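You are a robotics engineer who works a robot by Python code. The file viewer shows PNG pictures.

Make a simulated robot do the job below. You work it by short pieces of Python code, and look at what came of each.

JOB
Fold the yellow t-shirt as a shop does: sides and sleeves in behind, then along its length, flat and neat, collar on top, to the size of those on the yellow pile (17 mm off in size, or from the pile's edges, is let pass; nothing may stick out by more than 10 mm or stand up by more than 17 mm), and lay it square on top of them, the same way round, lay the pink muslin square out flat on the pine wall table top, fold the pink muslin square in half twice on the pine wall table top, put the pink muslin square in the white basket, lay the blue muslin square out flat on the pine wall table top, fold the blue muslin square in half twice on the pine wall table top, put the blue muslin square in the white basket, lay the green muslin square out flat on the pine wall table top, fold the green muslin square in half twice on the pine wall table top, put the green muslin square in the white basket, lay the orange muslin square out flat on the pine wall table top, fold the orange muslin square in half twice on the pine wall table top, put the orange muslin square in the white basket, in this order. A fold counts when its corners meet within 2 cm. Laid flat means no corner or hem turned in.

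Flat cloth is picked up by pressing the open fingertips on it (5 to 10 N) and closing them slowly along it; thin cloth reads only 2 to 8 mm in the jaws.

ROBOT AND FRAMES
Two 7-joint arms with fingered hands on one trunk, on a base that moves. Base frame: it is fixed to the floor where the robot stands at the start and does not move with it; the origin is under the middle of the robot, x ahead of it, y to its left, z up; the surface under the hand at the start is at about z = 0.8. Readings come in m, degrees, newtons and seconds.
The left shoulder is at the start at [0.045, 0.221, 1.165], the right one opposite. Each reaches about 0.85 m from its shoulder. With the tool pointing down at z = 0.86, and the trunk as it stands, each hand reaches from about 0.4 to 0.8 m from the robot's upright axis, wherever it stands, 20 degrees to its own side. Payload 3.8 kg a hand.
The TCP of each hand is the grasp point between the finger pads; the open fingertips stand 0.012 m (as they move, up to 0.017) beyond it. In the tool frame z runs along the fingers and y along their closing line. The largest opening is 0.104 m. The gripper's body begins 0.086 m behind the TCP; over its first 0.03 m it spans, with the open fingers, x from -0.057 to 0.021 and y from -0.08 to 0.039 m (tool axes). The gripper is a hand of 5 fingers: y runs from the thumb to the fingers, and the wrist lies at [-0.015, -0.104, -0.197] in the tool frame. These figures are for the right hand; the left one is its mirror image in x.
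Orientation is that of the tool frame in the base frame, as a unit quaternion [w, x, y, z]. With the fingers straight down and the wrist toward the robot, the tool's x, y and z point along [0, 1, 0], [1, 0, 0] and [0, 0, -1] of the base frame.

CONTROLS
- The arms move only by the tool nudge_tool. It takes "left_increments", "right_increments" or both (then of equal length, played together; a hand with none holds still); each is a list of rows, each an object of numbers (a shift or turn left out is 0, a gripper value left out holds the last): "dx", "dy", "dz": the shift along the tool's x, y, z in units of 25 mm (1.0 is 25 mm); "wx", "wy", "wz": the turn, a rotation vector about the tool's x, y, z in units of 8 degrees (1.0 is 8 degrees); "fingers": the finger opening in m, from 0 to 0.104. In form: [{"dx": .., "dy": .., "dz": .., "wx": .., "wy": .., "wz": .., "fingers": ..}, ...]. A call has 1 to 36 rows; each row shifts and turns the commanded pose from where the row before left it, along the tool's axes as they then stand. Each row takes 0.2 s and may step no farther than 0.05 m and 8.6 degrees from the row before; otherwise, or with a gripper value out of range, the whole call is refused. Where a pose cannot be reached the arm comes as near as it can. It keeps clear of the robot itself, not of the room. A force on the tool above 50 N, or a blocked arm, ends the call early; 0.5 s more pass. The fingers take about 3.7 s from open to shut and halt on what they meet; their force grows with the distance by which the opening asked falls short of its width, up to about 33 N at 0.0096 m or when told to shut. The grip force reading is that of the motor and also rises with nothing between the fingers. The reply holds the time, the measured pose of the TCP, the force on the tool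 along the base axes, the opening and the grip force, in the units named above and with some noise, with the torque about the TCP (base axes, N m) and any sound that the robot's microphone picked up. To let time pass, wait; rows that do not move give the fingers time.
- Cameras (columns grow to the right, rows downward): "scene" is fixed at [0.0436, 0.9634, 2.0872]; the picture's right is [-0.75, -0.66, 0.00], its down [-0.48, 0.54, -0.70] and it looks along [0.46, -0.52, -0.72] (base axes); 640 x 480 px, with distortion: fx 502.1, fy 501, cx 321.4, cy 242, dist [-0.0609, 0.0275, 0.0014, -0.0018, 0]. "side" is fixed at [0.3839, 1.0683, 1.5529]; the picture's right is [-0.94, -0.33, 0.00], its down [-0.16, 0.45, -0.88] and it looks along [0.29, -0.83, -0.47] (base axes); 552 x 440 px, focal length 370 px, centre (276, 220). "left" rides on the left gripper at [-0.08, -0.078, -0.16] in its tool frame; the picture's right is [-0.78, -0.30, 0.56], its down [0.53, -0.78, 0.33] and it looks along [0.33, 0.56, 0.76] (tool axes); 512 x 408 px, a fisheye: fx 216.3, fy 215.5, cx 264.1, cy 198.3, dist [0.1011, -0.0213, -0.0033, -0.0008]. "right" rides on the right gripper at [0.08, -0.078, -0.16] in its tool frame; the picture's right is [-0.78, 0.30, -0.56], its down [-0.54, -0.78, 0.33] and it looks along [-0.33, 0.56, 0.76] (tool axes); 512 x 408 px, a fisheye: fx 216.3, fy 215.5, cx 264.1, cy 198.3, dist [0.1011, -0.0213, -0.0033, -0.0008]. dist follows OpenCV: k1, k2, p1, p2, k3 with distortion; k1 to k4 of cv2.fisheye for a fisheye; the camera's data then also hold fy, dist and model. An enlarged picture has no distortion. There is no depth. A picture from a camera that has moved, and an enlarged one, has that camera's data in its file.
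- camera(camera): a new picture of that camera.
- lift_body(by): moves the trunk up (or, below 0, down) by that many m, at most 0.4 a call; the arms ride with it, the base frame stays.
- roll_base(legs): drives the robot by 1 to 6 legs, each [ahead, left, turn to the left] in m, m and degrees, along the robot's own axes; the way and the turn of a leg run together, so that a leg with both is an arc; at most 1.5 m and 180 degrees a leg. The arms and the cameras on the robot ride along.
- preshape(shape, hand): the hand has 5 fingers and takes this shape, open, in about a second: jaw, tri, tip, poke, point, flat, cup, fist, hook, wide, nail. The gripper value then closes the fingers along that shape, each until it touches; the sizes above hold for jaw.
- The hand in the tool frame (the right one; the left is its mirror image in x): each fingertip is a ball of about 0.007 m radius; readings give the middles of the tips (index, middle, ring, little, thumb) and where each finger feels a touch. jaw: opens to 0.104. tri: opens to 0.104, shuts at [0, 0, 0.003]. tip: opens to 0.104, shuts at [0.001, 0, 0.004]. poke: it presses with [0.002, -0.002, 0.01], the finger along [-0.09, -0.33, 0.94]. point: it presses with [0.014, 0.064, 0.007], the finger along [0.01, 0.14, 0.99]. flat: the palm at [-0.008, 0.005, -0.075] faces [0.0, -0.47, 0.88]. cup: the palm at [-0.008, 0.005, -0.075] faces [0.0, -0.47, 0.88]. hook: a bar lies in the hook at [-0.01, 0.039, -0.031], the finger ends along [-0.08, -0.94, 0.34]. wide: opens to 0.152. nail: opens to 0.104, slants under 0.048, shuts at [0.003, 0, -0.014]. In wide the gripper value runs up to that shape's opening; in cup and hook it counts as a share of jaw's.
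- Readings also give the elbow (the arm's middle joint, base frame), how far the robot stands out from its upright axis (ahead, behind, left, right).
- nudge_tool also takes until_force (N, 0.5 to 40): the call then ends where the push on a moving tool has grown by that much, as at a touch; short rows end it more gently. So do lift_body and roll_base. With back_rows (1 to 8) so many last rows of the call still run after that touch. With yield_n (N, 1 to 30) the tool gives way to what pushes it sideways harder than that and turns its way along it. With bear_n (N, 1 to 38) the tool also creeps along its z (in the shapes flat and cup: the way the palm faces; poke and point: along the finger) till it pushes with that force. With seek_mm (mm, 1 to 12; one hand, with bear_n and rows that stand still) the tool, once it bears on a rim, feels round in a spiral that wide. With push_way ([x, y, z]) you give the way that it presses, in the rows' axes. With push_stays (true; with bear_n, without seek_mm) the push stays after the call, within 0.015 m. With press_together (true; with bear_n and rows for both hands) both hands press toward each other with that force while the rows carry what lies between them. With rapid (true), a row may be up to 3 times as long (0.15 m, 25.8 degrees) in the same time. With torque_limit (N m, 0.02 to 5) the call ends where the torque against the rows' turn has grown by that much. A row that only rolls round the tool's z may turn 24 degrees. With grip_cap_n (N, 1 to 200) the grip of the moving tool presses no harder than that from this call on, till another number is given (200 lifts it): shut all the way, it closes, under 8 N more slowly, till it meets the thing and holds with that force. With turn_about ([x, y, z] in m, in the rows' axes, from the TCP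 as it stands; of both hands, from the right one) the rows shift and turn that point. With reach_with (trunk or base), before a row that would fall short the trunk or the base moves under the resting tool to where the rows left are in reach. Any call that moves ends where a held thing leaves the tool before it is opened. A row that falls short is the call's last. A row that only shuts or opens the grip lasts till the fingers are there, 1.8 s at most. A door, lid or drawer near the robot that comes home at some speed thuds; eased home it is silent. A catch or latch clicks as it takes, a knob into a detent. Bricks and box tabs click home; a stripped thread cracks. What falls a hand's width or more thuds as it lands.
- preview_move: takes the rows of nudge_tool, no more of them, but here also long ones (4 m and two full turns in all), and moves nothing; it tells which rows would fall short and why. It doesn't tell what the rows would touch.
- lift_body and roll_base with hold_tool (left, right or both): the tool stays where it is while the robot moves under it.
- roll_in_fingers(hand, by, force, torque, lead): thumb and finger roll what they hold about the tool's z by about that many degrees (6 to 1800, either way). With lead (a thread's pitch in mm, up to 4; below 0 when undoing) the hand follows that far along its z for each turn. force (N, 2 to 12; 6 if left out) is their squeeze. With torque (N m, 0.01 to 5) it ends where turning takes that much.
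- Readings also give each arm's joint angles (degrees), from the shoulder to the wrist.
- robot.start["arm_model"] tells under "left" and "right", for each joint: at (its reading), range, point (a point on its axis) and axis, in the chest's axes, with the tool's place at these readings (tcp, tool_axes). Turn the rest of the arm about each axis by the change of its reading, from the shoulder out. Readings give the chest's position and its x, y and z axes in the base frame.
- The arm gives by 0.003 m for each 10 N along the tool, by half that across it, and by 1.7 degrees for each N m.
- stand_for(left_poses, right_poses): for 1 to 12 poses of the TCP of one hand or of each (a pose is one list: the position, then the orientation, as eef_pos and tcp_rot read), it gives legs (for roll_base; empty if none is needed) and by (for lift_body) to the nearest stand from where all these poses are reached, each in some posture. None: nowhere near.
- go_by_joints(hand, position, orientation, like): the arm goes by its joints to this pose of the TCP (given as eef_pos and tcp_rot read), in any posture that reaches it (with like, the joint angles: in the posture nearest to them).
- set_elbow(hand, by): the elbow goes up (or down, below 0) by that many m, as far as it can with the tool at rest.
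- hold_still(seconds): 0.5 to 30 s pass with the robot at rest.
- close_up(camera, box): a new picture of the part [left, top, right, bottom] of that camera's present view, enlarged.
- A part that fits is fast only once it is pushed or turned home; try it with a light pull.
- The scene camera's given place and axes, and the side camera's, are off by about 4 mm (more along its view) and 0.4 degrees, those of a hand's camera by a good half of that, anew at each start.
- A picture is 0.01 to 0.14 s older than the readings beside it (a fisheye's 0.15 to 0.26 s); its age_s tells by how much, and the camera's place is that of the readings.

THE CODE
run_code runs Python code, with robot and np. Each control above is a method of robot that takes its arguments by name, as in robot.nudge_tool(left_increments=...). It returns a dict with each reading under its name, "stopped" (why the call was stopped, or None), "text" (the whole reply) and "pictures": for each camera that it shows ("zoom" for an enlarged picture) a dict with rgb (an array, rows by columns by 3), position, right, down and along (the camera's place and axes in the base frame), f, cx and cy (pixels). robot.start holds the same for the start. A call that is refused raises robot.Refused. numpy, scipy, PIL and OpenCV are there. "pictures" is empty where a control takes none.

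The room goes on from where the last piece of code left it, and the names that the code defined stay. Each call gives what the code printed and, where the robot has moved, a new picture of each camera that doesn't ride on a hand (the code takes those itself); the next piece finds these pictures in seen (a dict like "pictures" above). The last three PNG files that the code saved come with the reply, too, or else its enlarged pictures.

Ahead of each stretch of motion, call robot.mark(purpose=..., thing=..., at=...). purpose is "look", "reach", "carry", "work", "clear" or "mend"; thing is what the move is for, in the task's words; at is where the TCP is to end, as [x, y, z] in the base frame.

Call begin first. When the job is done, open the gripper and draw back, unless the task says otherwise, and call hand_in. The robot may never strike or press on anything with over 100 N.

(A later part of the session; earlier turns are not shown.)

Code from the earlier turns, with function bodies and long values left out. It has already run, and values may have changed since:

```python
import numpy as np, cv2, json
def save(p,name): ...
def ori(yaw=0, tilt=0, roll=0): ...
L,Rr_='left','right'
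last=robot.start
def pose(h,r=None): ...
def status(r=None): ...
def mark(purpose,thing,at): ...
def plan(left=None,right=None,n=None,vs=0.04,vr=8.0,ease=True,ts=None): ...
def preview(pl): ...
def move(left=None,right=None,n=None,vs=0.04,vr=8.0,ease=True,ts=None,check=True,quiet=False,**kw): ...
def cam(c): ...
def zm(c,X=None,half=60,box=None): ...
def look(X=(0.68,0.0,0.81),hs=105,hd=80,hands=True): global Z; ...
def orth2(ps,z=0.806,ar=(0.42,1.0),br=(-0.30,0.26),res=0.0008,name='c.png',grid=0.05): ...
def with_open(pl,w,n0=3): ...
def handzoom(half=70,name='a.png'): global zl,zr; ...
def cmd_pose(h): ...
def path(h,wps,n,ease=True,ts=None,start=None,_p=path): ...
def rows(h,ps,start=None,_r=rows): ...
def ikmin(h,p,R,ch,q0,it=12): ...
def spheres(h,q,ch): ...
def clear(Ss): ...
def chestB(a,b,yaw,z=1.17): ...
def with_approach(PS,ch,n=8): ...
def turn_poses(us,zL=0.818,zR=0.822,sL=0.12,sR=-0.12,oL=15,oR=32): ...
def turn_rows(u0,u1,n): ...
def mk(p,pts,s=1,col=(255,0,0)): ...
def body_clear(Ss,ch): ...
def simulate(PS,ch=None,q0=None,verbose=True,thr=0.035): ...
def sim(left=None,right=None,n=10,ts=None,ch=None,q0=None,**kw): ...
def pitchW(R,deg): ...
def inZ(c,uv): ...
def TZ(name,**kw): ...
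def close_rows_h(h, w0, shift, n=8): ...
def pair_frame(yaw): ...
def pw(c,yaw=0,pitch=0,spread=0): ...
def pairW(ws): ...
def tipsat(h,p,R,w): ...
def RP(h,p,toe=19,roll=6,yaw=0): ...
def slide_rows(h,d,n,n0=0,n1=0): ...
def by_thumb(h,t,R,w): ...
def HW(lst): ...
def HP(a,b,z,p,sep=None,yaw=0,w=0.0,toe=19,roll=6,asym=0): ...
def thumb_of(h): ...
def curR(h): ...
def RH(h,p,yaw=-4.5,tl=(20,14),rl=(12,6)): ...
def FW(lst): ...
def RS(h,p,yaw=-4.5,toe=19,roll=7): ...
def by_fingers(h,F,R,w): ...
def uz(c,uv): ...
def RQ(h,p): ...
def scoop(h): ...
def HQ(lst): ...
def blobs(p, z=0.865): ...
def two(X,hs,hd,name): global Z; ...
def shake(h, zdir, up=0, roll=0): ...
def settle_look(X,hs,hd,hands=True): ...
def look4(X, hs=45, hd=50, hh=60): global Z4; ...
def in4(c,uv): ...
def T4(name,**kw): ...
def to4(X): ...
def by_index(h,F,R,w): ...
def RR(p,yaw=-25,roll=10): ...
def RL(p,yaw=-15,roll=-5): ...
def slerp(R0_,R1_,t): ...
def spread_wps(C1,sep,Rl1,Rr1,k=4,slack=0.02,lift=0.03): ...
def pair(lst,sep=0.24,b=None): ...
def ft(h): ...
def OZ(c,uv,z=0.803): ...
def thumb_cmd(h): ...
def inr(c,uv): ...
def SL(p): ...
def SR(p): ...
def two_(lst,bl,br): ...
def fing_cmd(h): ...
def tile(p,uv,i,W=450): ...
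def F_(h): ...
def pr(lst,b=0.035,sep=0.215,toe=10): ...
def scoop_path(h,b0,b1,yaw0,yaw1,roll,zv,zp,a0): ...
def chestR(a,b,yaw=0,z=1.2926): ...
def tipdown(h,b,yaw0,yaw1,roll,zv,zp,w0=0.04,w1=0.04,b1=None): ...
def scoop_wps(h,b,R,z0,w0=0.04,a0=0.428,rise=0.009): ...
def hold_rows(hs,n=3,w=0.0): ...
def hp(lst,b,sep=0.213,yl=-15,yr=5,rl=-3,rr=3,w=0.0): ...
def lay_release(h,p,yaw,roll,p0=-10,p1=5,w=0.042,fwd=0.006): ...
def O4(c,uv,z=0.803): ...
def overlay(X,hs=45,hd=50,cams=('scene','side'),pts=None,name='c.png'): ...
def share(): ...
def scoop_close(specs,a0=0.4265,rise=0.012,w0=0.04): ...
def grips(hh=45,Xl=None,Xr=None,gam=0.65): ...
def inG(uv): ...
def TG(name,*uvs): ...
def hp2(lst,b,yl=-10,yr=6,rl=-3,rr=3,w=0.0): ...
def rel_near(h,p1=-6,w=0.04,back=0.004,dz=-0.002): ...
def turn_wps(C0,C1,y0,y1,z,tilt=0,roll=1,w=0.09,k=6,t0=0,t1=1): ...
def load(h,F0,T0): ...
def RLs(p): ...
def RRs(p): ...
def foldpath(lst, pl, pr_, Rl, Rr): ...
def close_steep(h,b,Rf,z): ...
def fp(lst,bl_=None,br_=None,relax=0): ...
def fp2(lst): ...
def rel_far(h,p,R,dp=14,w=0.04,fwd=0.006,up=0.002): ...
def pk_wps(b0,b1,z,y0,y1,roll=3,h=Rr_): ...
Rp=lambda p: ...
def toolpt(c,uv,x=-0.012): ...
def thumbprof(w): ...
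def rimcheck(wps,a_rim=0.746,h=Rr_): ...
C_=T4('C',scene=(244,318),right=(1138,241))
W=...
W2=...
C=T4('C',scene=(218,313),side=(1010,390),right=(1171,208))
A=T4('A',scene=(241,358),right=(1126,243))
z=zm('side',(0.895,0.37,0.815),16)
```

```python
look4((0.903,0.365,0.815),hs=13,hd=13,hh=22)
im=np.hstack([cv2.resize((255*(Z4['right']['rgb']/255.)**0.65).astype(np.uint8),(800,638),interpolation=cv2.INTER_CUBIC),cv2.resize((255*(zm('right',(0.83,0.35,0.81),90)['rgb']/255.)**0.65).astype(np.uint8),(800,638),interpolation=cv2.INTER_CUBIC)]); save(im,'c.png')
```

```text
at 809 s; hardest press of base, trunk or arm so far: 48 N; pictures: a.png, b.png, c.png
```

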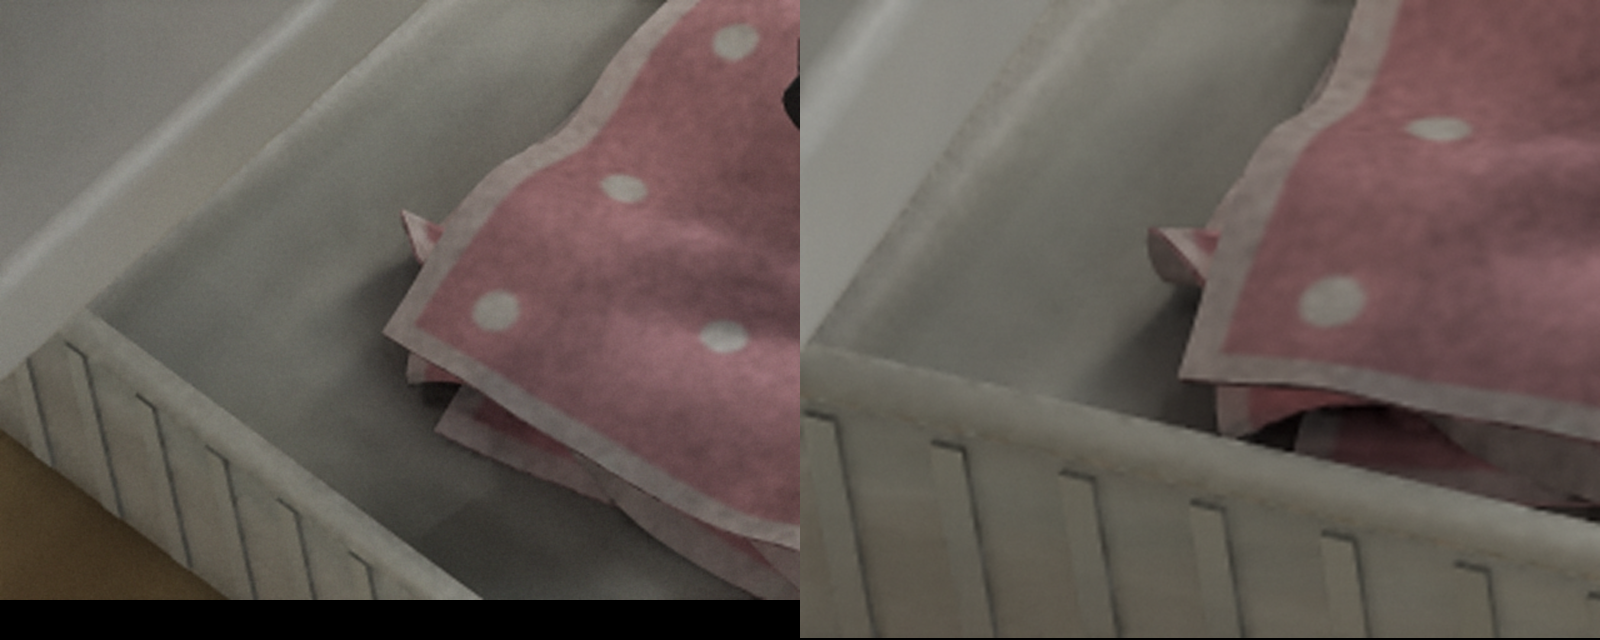

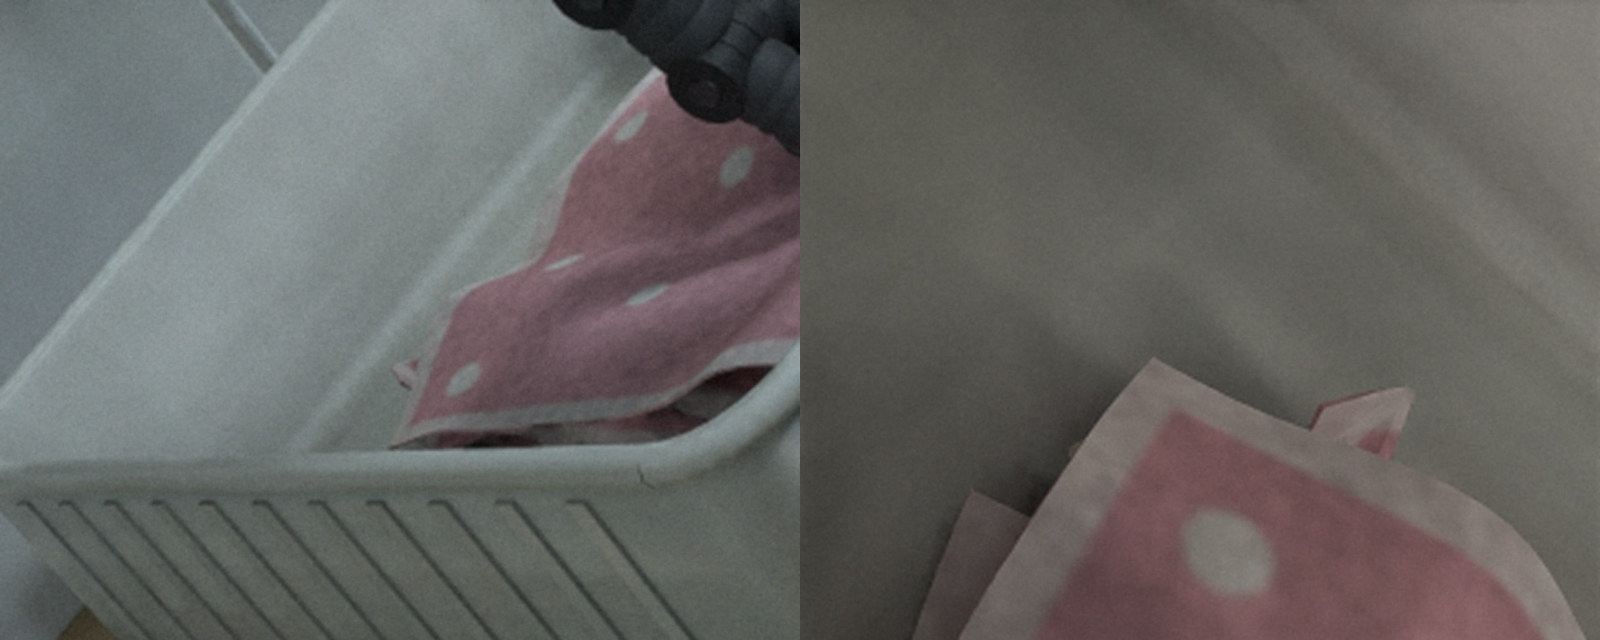

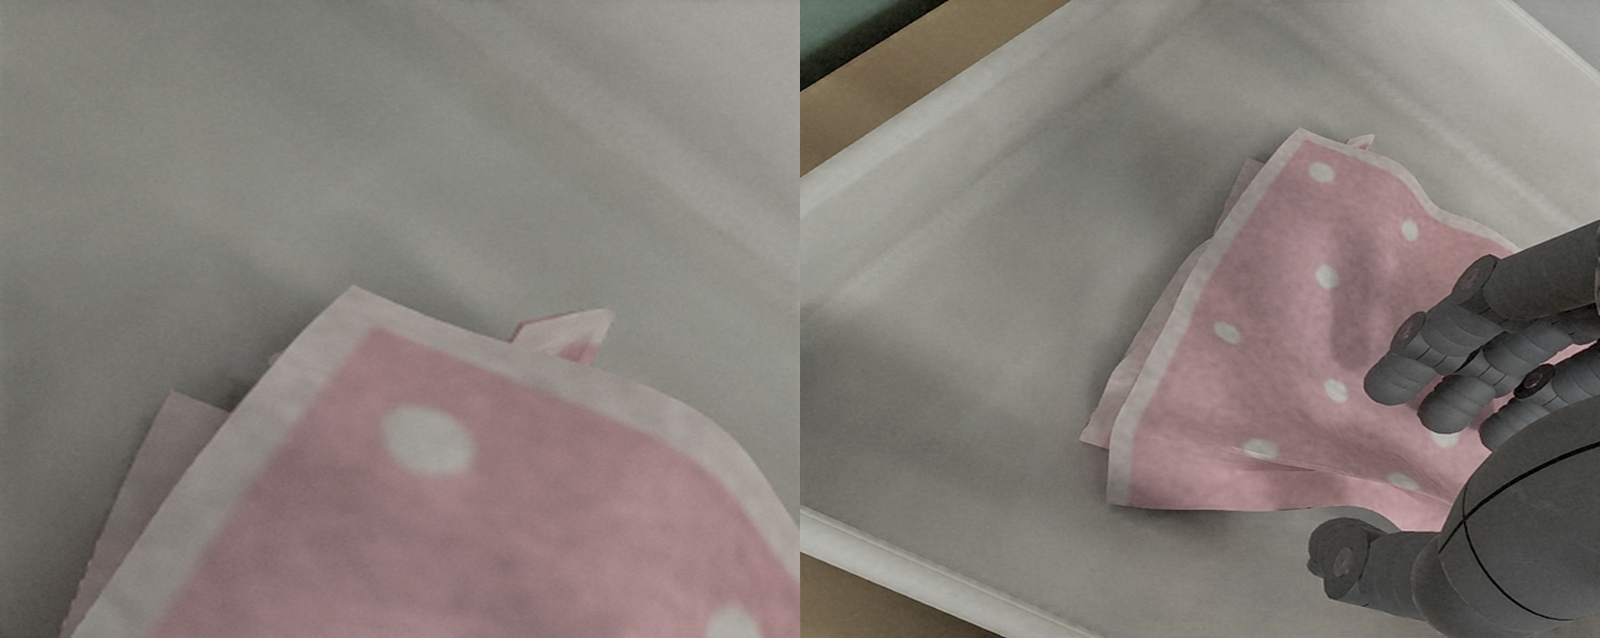

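```python
X=T4('tip',scene=(403,210),side=(1150,228),right=(1413,390)); X2=T4('v2',side=(1165,282),right=(1320,405),scene=(420,262))
Rb=ori(10,-7,-11)
W=[by_fingers(Rr_,(0.834,0.307,0.848),ori(4,-3,-1),0.048),by_index(Rr_,(0.875,0.338,0.853),ori(7,-5,-6),0.068),by_index(Rr_,(0.908,0.356,0.846),Rb,0.085),by_index(Rr_,(0.911,0.357,0.834),Rb,0.088)]
rimcheck(W); e=sim(right=W,n=11); print(tipsat(Rr_,*W[-1]))
```

```text
tip [0.9162 0.3537 0.8189] [array([0.8, 0.9]), array([ 0.2, -0.3]), array([0.1, 0. ])]
v2 [0.9103 0.3588 0.816 ] [array([9. , 1.5]), array([0.6, 3.5]), array([-7.8, -2.5])]
[0.803 0.305 0.854] p-3 rim 0.011 shelf 0.017 pile 0.059
[0.835 0.328 0.861] p-5 rim 0.037 shelf -0.005 pile 0.085
[0.861 0.344 0.857] p-7 rim 0.054 shelf -0.002 pile 0.104
[0.862 0.344 0.845] p-7 rim 0.053 shelf 0.010 pile 0.104
err {'right': 0.0075} arm-arm (0.184, 'knuck', 'cam', 10) {('right', 'shelf'): (-0.003, 'wrist', 5), ('right', 'basket'): (0.009, 'knuck', 0)}
   right [ 63.  -7. -49.  19.  20. -49.  19.] sw42 E [0.48 0.26 1.16]
[[0.911 0.357 0.834]
 [0.914 0.341 0.837]
 [0.918 0.325 0.844]
 [0.921 0.314 0.862]
 [0.811 0.336 0.849]]
at 809 s; hardest press of base, trunk or arm so far: 48 N; pictures: none, as the robot has not moved
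```

```python
Rb=ori(12,-3,-11)
W=[by_fingers(Rr_,(0.836,0.308,0.842),ori(4,0,-1),0.044),by_index(Rr_,(0.875,0.338,0.844),ori(8,1,-6),0.052),by_index(Rr_,(0.906,0.355,0.840),ori(11,-1,-10),0.06),by_index(Rr_,(0.912,0.357,0.831),Rb,0.062)]
rimcheck(W); e=sim(right=W,n=10); print(tipsat(Rr_,*W[-1])); print(preview(plan(right=W+[by_index(Rr_,(0.912,0.357,0.812),Rb,0.062)],n=12))[:400])
```

```text
[0.807 0.306 0.846] p-0 rim 0.014 shelf 0.032 pile 0.061
[0.843 0.328 0.848] p1 rim 0.045 shelf 0.019 pile 0.093
[0.871 0.343 0.846] p-1 rim 0.070 shelf 0.018 pile 0.113
[0.876 0.345 0.838] p-3 rim 0.075 shelf 0.023 pile 0.116
err {'right': 0.0114} arm-arm (0.185, 'knuck', 'cam', 9) {('right', 'shelf'): (0.019, 'wrist', 6), ('right', 'basket'): (0.008, 'knuck', 0)}
   right [ 61.  -5. -51.  21.  19. -44.  19.] sw44 E [0.47 0.25 1.15]
[[0.912 0.357 0.831]
 [0.915 0.341 0.834]
 [0.92  0.325 0.841]
 [0.922 0.314 0.859]
 [0.838 0.336 0.838]]
right hand would fall short: row 9, 10, 11 (row 9: the arm is stretched; short by 0.005 m and 1.0 degrees; the last pose is in reach with the trunk moved by -0.15 m; with reach_with the robot looks for a place from which the rows are in reach)
at 809 s; hardest press of base, trunk or arm so far: 48 N; pictures: scene, side
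```

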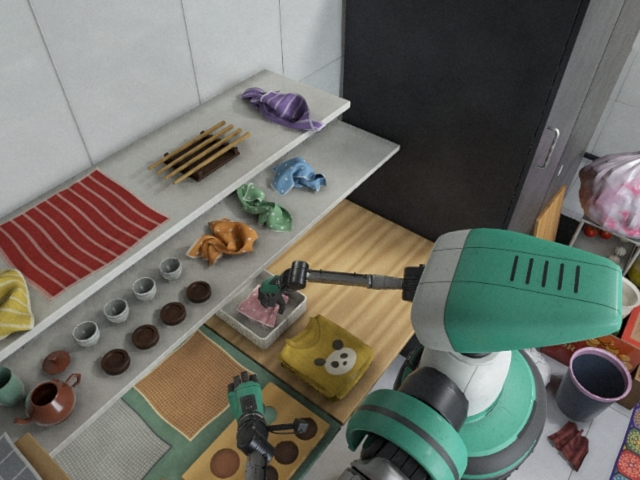

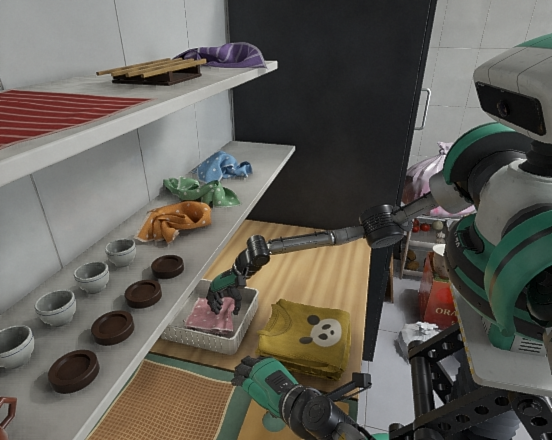

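```python
Rb=ori(15,-3,-6)
W=[by_fingers(Rr_,(0.838,0.308,0.843),ori(5,0,-1),0.052),by_index(Rr_,(0.875,0.338,0.845),ori(10,0,-3),0.072),by_index(Rr_,(0.904,0.354,0.840),ori(14,-2,-5),0.09),by_index(Rr_,(0.910,0.357,0.831),Rb,0.096)]
rimcheck(W); e=sim(right=W,n=12); print(tipsat(Rr_,*W[-1])); t=preview(plan(right=W+[by_index(Rr_,(0.910,0.357,0.811),Rb,0.096),by_index(Rr_,(0.900,0.375,0.811),Rb,0.096)],n=16)); print(t[:400])
if 'every row is in reach' in t:
    mark('mend','pink muslin square',W[-1][0])
    r=move(right=W,n=12)
    look4((0.903,0.355,0.815),hs=25,hd=25,hh=45)
```

```text
[0.805 0.305 0.847] p0 rim 0.009 shelf 0.032 pile 0.056
[0.834 0.325 0.849] p-0 rim 0.030 shelf 0.017 pile 0.079
[0.855 0.336 0.846] p-2 rim 0.045 shelf 0.015 pile 0.096
[0.859 0.338 0.838] p-3 rim 0.046 shelf 0.021 pile 0.097
err {'right': 0.0002} arm-arm (0.199, 'knuck', 'cam', 11) {('right', 'shelf'): (0.016, 'wrist', 8), ('right', 'basket'): (0.005, 'knuck', 0)}
   right [ 57.   1. -47.  31.  26. -46.  12.] sw41 E [0.47 0.21 1.13]
[[0.91  0.357 0.831]
 [0.914 0.341 0.833]
 [0.92  0.325 0.838]
 [0.923 0.312 0.855]
 [0.804 0.323 0.839]]
every row is in reach
t 811.3 base [0.194 0.417] 0.65 chest z 1.278
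  left [0.6064 0.5944 0.9293] ytr [-37.2  25.2   0.1] w 0.0626 g 0.0 F [-0.3  0.2  0.4] E [0.25 0.92 1.2 ] sw93 [ 24  77 -59 123   2 -11  60]
  right [0.8591 0.3385 0.8384] ytr [14.9 -3.  -5.8] w 0.0969 g 0.1 F [ 0.3  0.5 -0.1] E [0.47 0.22 1.13] sw41 [ 57   1 -46  31  25 -46  12]
at 811 s; hardest press of base, trunk or arm so far: 48 N; pictures: scene, side, a.png, b.png
```

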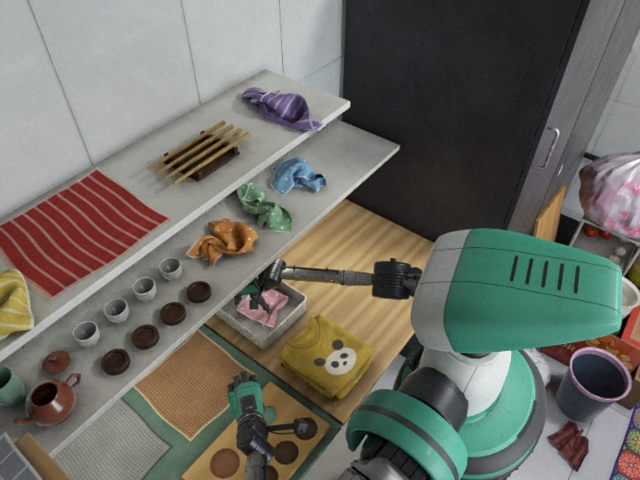

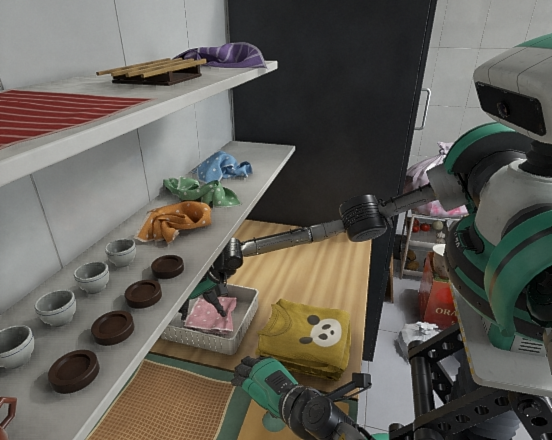

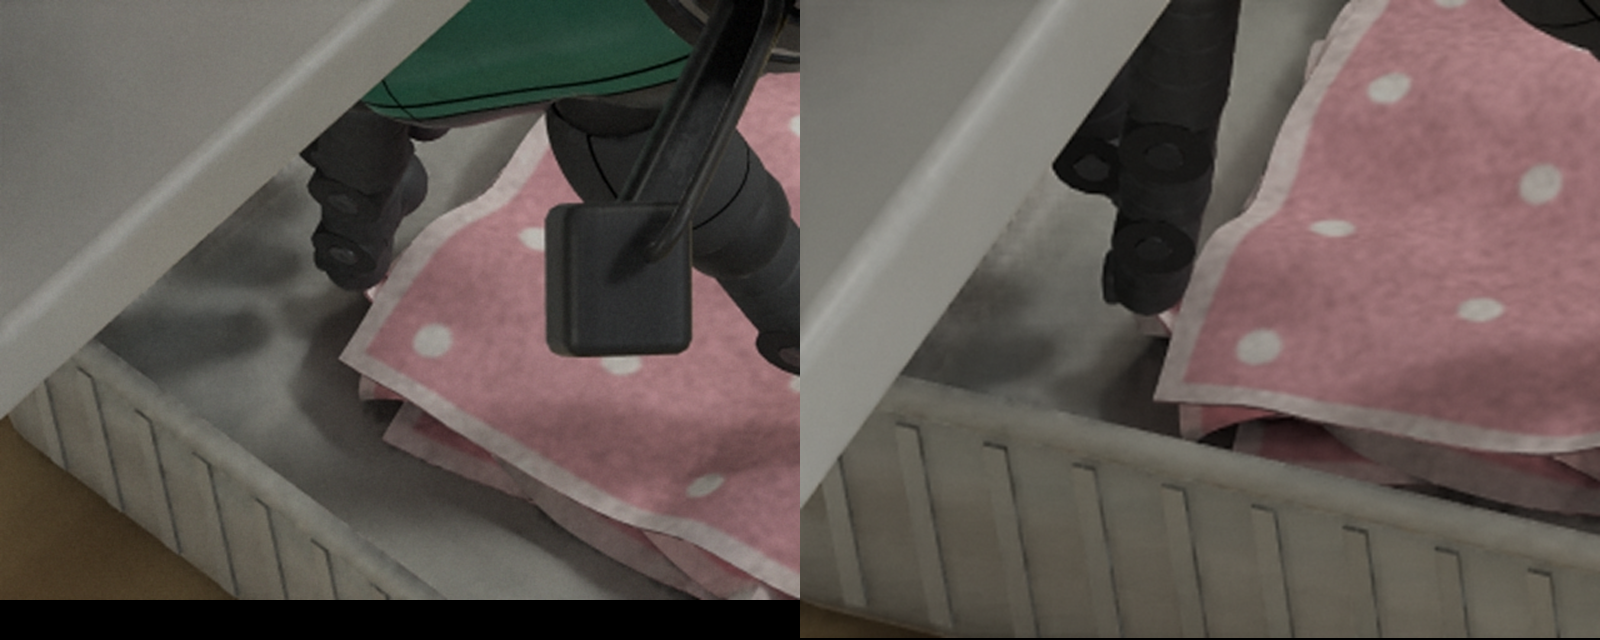

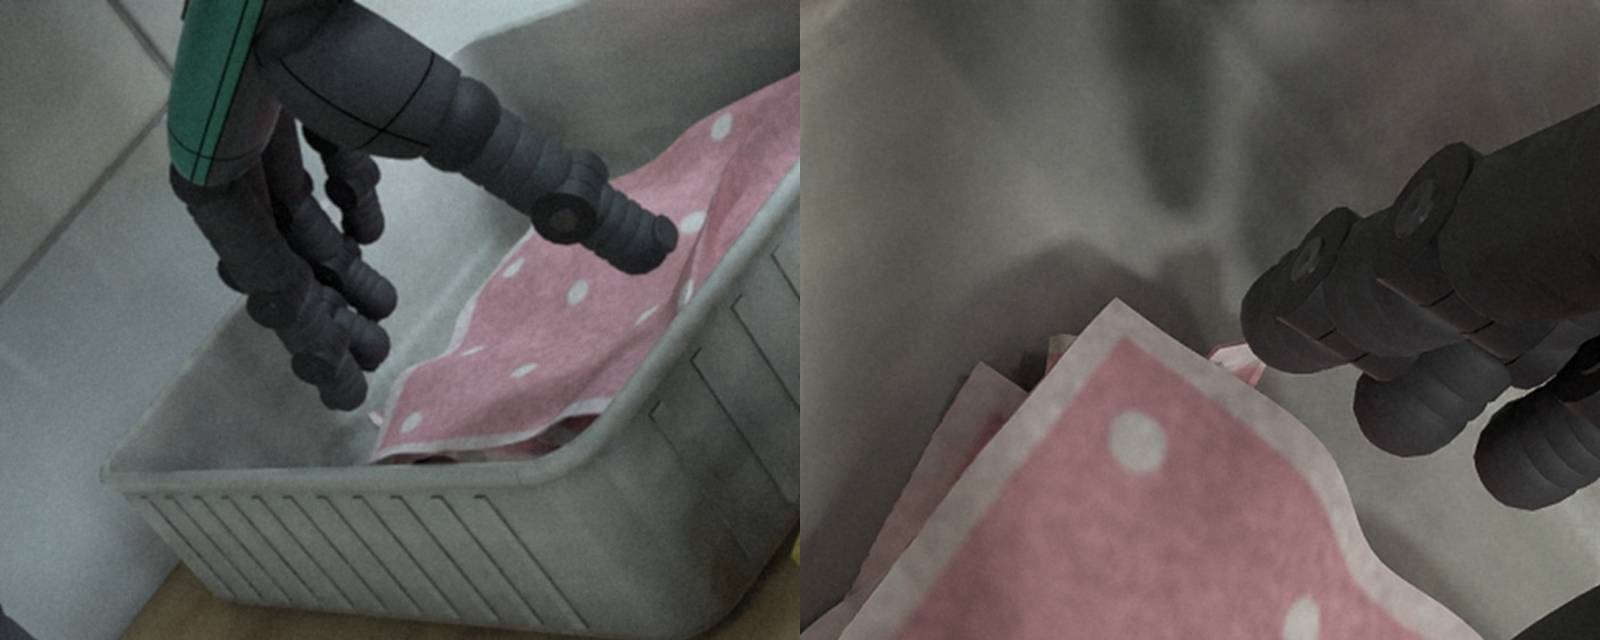

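```python
X=T4('idx',scene=(352,262),side=(1148,280),right=(1290,325),left=(342,387))
p,R=pose(Rr_); print(p+R@np.array(last['right_fingertips'][0]))
T4('v2',right=(1212,348),side=(1148,333),scene=(368,297)); T4('C',scene=(340,357),side=(1154,401),right=(1116,297)); T4('A',scene=(383,439),right=(980,361)); T4('Bf',scene=(360,399),side=(1184,440),right=(1048,337))
```

```text
idx [0.9081 0.3593 0.8311] [array([ 5.5, -3.1]), array([ 3.5, -4.3]), array([-0. , -3.9]), array([-1.2,  4.7])]
[0.909  0.3575 0.831 ]
v2 [0.9101 0.3585 0.8153] [array([6.4, 0.2]), array([5.1, 2.9]), array([-3.5,  1.5])]
C [0.9029 0.3724 0.8154] [array([0.5, 3.2]), array([ 0.7, -0.1]), array([ 3.6, -0.4])]
A [0.887  0.3777 0.8076] [array([1.2, 1.9]), array([ 2. , -1.1])]
Bf [0.897  0.3738 0.8084] [array([1.2, 1.6]), array([2.5, 2.1]), array([ 5. , -2.9])]
at 811 s; hardest press of base, trunk or arm so far: 48 N; pictures: none, as the robot has not moved
```

```python
W=[by_index(Rr_,(0.912,0.3545,0.820),Rb,0.096),by_index(Rr_,(0.9115,0.3545,0.8118),Rb,0.096)]
mark('mend','pink muslin square',W[-1][0]); F0=F_(Rr_)
r=move(right=W,n=5); print(F_(Rr_)-F0)
look4((0.903,0.355,0.815),hs=25,hd=25,hh=45)
```

```text
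t 812.8 base [0.194 0.417] 0.65 chest z 1.28
  left [0.6063 0.5943 0.9293] ytr [-37.2  25.2   0.1] w 0.0626 g 0.0 F [-0.3  0.1  0.4] E [0.25 0.92 1.2 ] sw93 [ 24  77 -59 123   2 -11  60]
  right [0.8596 0.3355 0.8197] ytr [14.9 -2.8 -5.8] w 0.0969 g 0.0 F [0.3 0.6 0.8] E [0.47 0.24 1.14] sw46 [ 60  -3 -51  19  32 -39   9]
[0.  0.1 0.9]
at 813 s; hardest press of base, trunk or arm so far: 48 N; pictures: scene, side, a.png, b.png
```

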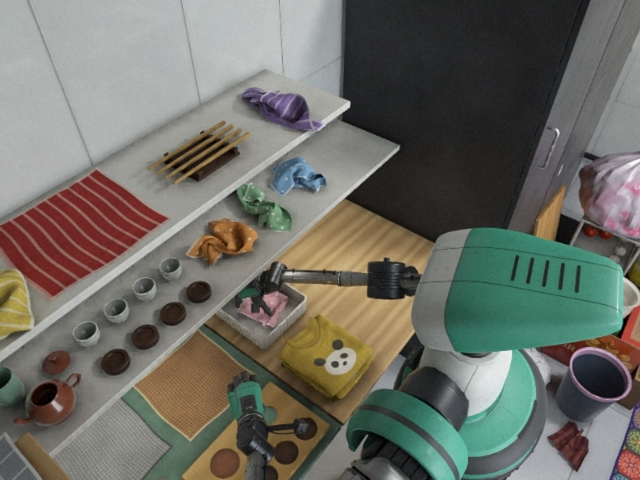

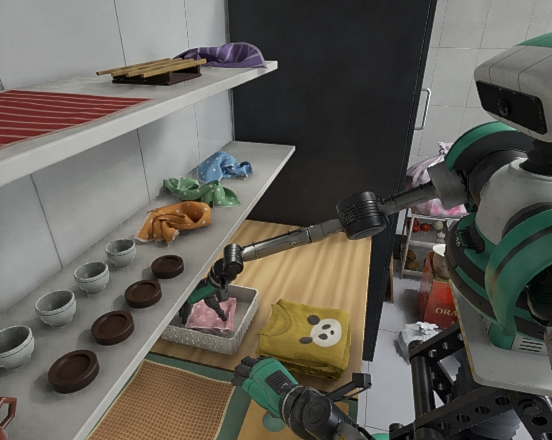

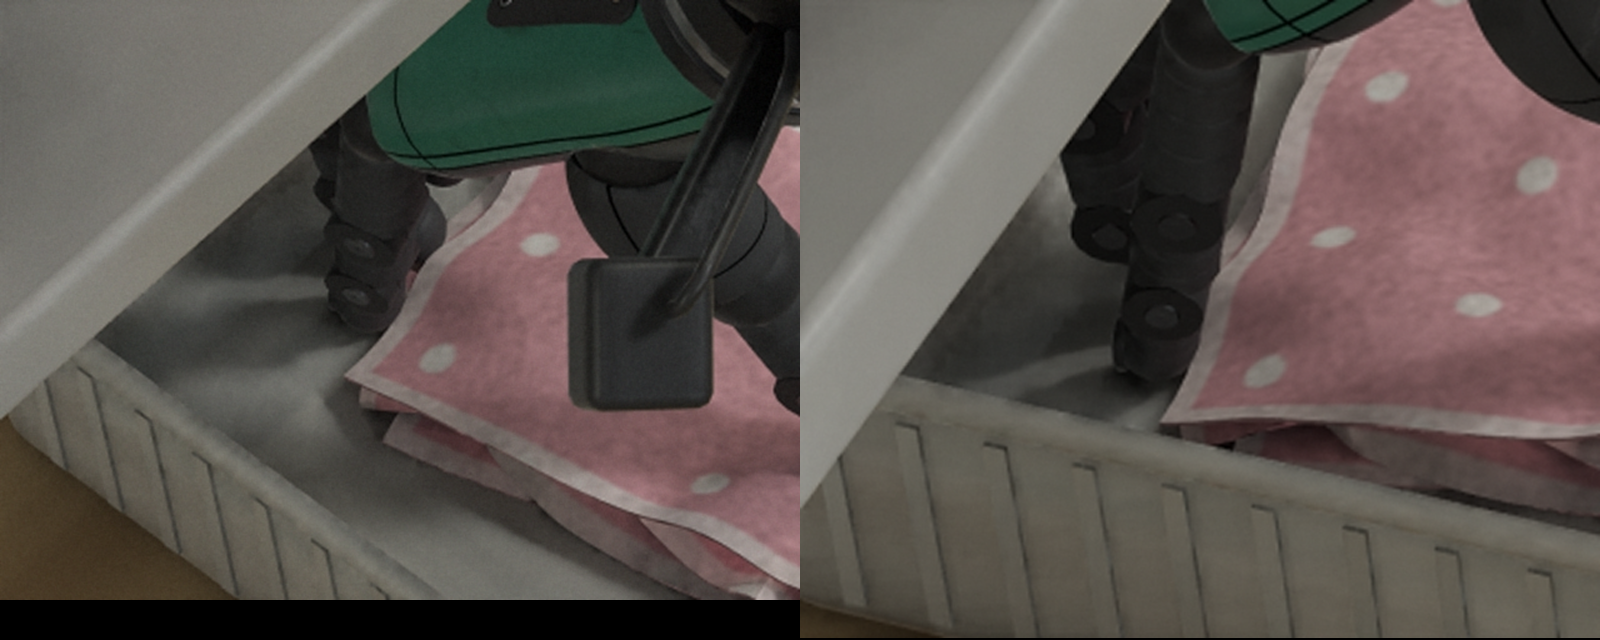

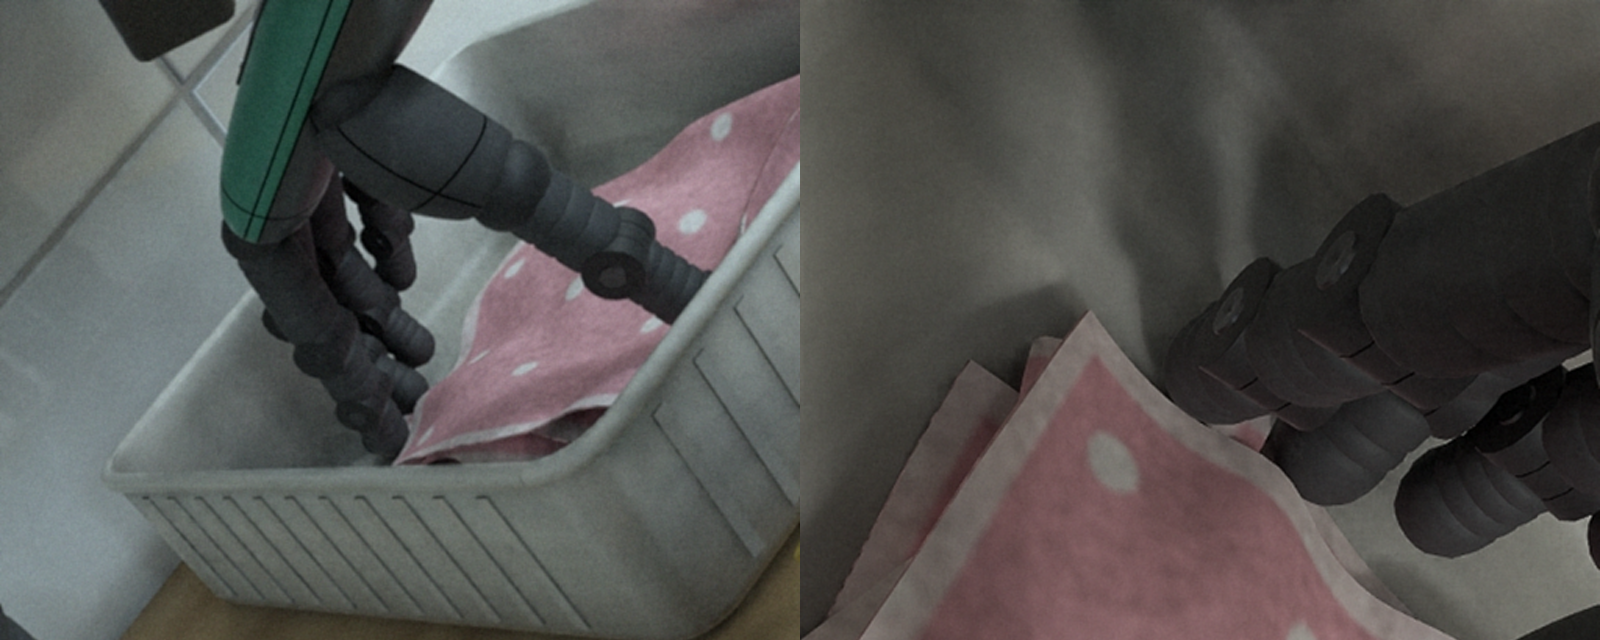

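```python
W=[by_index(Rr_,(0.911,0.3555,0.8111),Rb,0.096),by_index(Rr_,(0.9075,0.365,0.8111),Rb,0.096),by_index(Rr_,(0.9025,0.372,0.8112),Rb,0.096)]
mark('mend','pink muslin square',W[-1][0])
r=move(right=W,n=7,ts=[0.2,0.6,1],ease=False); print(F_(Rr_)-F0)
look4((0.903,0.365,0.815),hs=25,hd=25,hh=45)
```

```text
t 814.4 base [0.194 0.417] 0.65 chest z 1.279
  left [0.606  0.5941 0.9292] ytr [-37.2  25.2   0.1] w 0.0626 g 0.1 F [-0.2  0.1  0.4] E [0.25 0.92 1.2 ] sw93 [ 24  77 -59 123   2 -11  60]
  right [0.8519 0.352  0.8188] ytr [14.9 -3.  -6.3] w 0.0952 g 0.0 F [0.1 0.2 1.7] E [0.47 0.23 1.14] sw59 [ 61   0 -66  25  39 -40  18]
[-0.2 -0.3  1.8]
at 814 s; hardest press of base, trunk or arm so far: 48 N; pictures: scene, side, a.png, b.png
```

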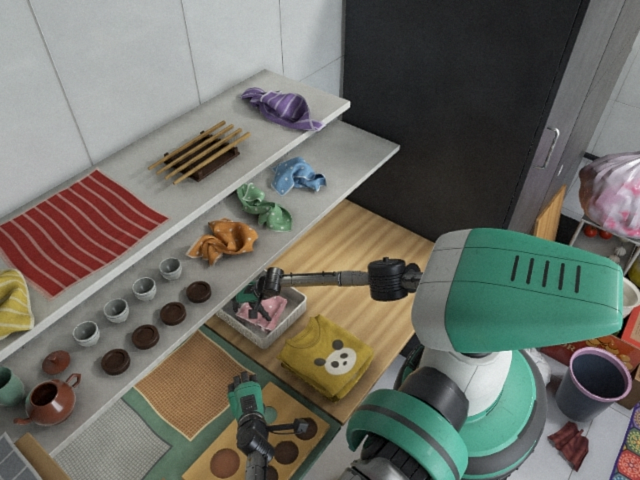

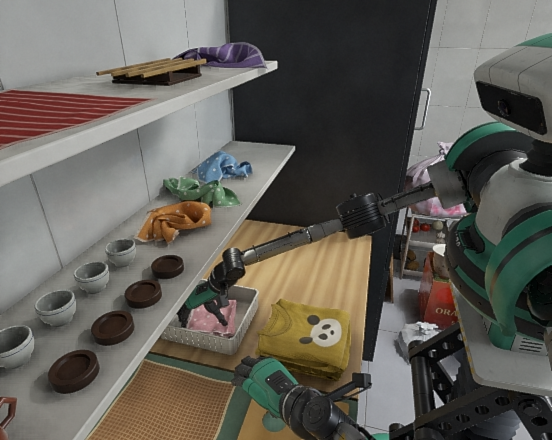

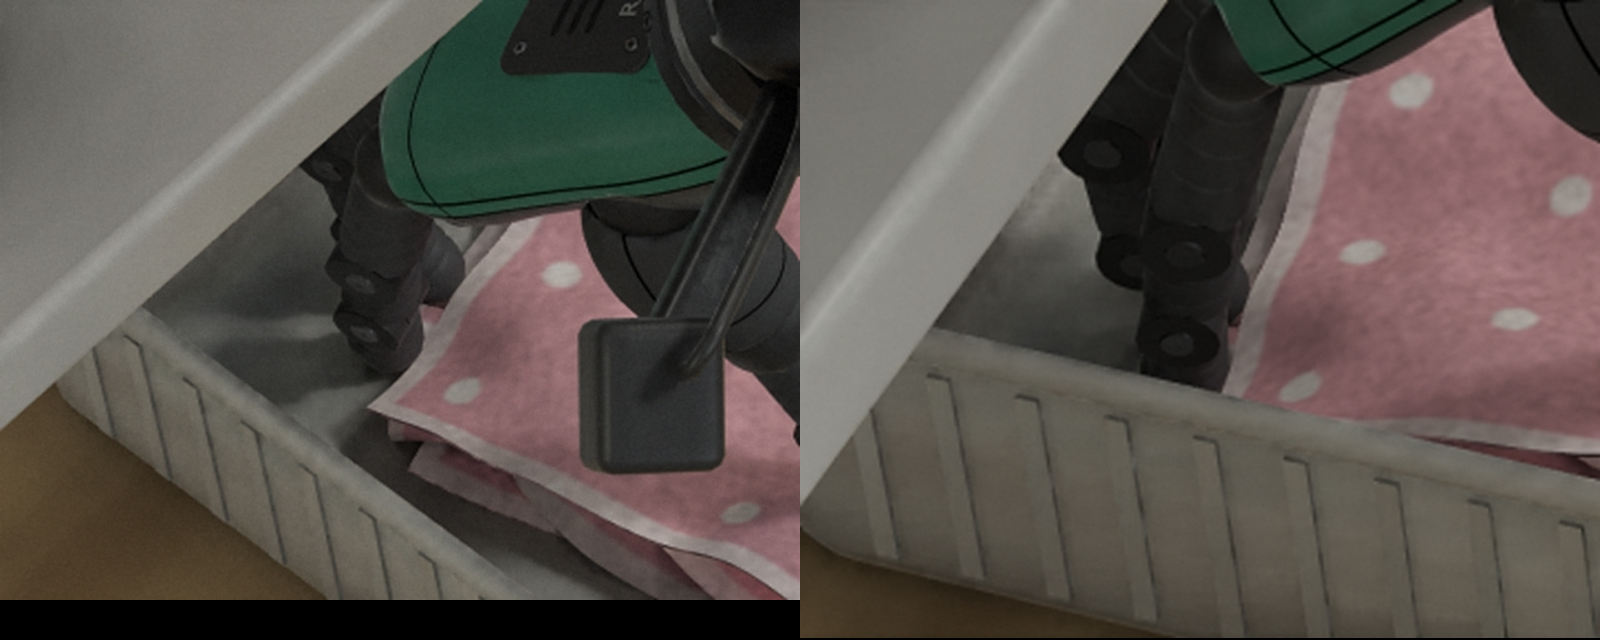

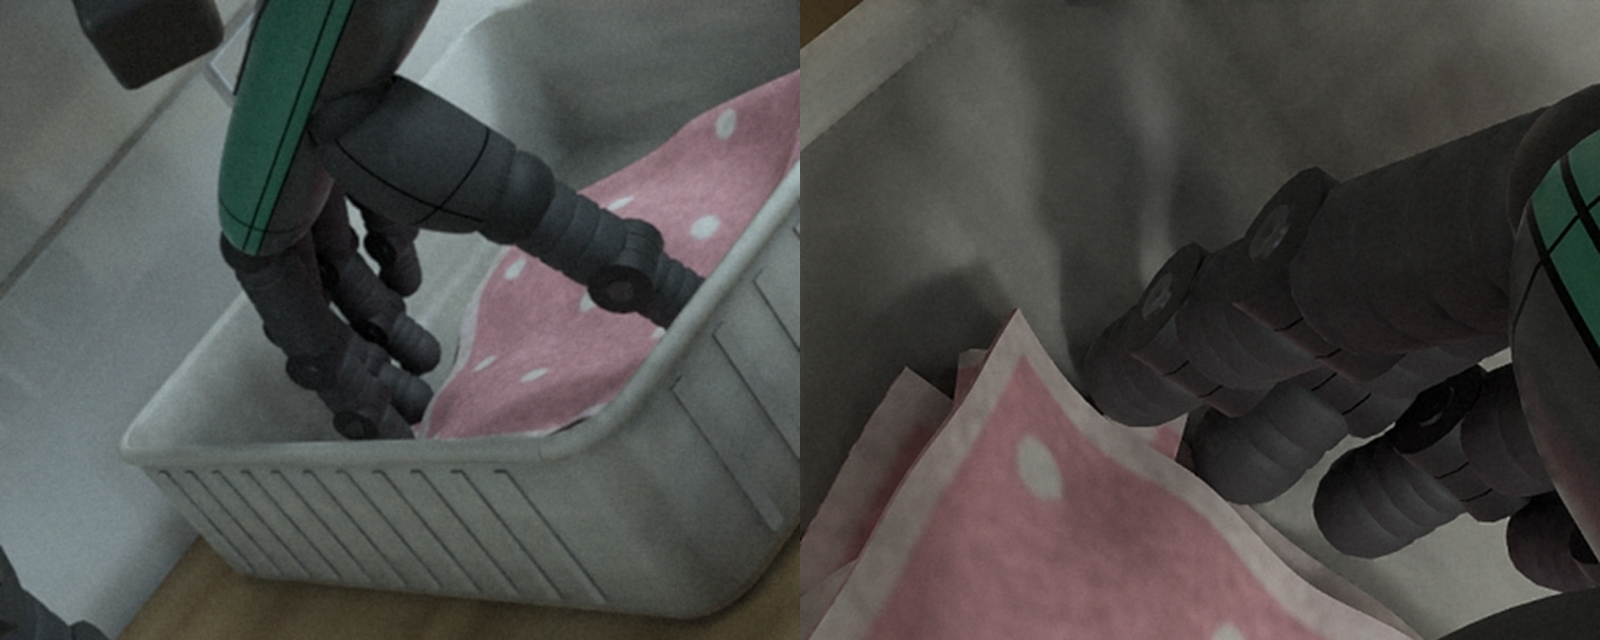

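```python
Rb2=ori(17,-9.5,-5)
W=[by_index(Rr_,(0.901,0.372,0.8112),ori(16,-7,-5.5),0.102),by_index(Rr_,(0.897,0.373,0.8112),Rb2,0.104),by_index(Rr_,(0.889,0.374,0.8112),Rb2,0.104)]
rimcheck(W); t=preview(plan(right=W,n=8)); print(t[:300])
if 'every row is in reach' in t:
    mark('mend','pink muslin square',W[-1][0])
    r=move(right=W,n=8); print(F_(Rr_)-F0)
    look4((0.88,0.365,0.815),hs=35,hd=35,hh=60)
```

```text
[0.847 0.352 0.823] p-7 rim 0.034 shelf 0.030 pile 0.085
[0.843 0.352 0.825] p-10 rim 0.030 shelf 0.025 pile 0.081
[0.835 0.353 0.825] p-10 rim 0.022 shelf 0.025 pile 0.073
every row is in reach
t 817.3 base [0.194 0.417] 0.65 chest z 1.28
  left [0.6062 0.5943 0.9295] ytr [-37.2  25.2   0.1] w 0.0626 g 0.1 F [-0.2  0.   0.3] E [0.25 0.92 1.2 ] sw93 [ 24  77 -59 123   2 -11  60]
  right [0.835  0.3521 0.8251] ytr [16.8 -8.9 -5.4] w 0.1008 g 0.0 F [0.2 0.2 1.1] E [0.46 0.24 1.13] sw27 [ 56  -5 -34  27  17 -51   6]
[-0.1 -0.3  1.2]
at 817 s; hardest press of base, trunk or arm so far: 48 N; pictures: scene, side, a.png, b.png
```

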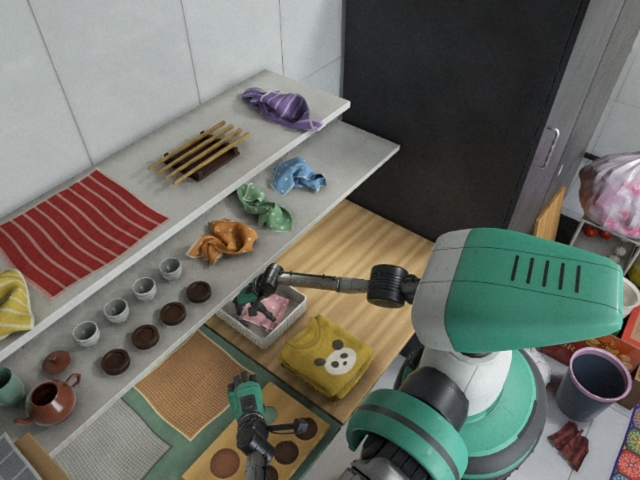

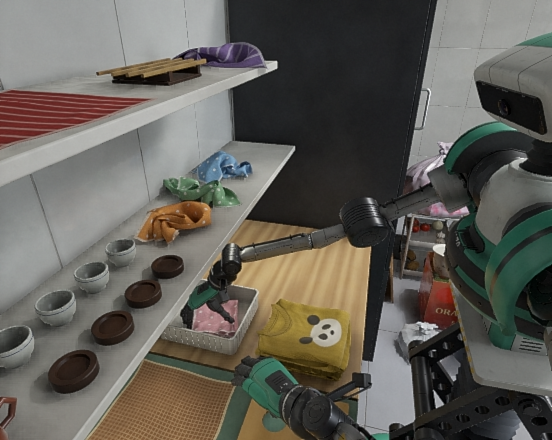

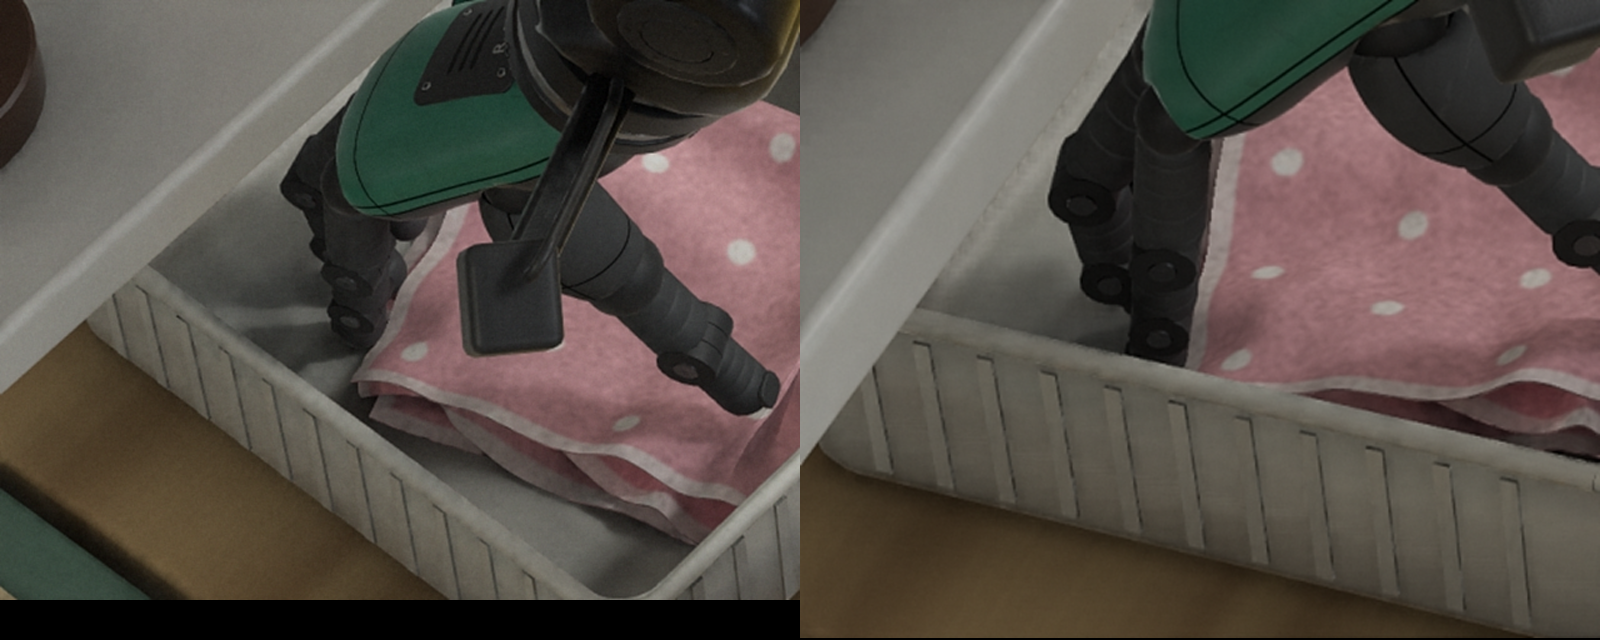

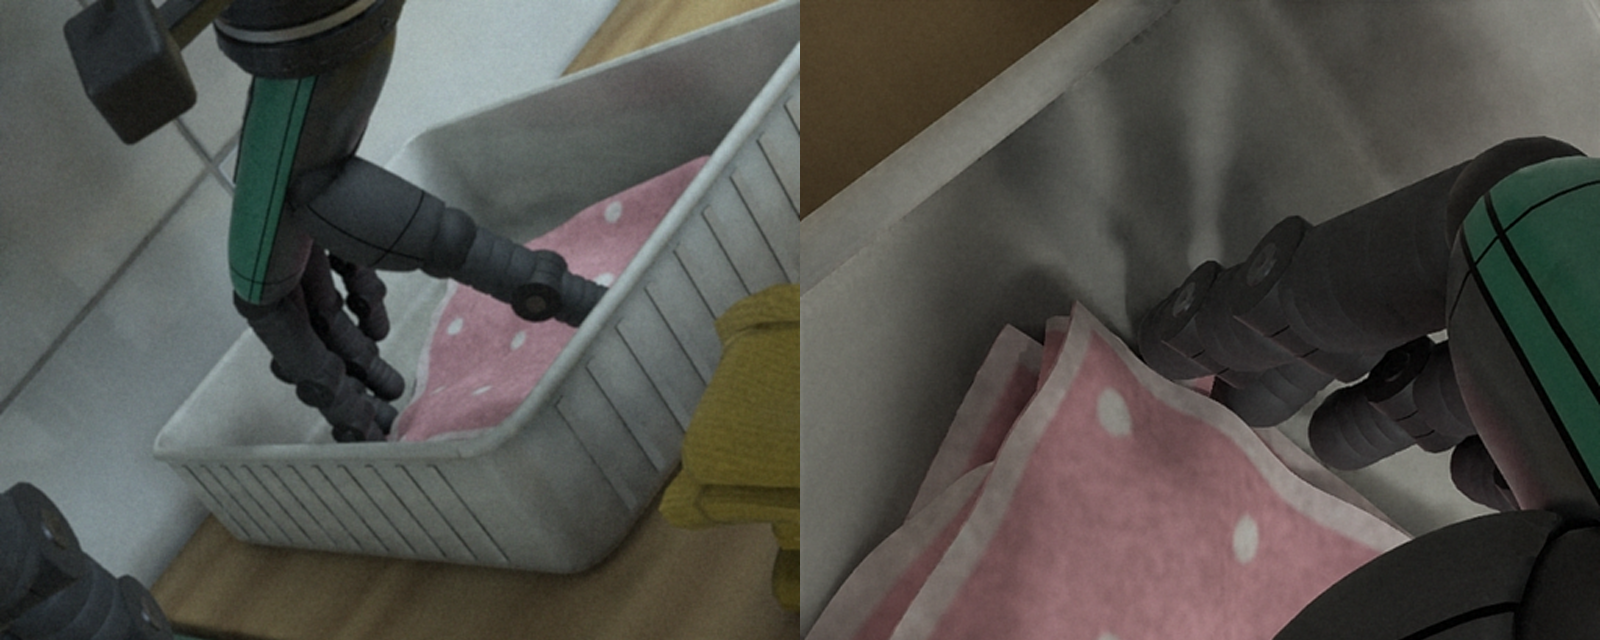

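```python
C=T4('C',scene=(351,381),right=(1075,300)); A=T4('A',scene=(369,417),right=(1008,323)); Bf=T4('Bf',scene=(359,397),right=(1047,318)); print(C-A)
O4('scene',(700,545),0.81)
```

```text
C [0.8764 0.39   0.8101] [array([0.3, 0.4]), array([0.1, 0. ])]
A [0.8666 0.3938 0.8059] [array([0.2, 0.3]), array([-0. ,  0.1])]
Bf [0.8749 0.3895 0.8032] [array([0.5, 0.7]), array([ 0.6, -0.2])]
[ 0.0098 -0.0038  0.0041]
scene (700, 545) [0.765  0.3716 0.81  ]
at 817 s; hardest press of base, trunk or arm so far: 48 N; pictures: none, as the robot has not moved
```

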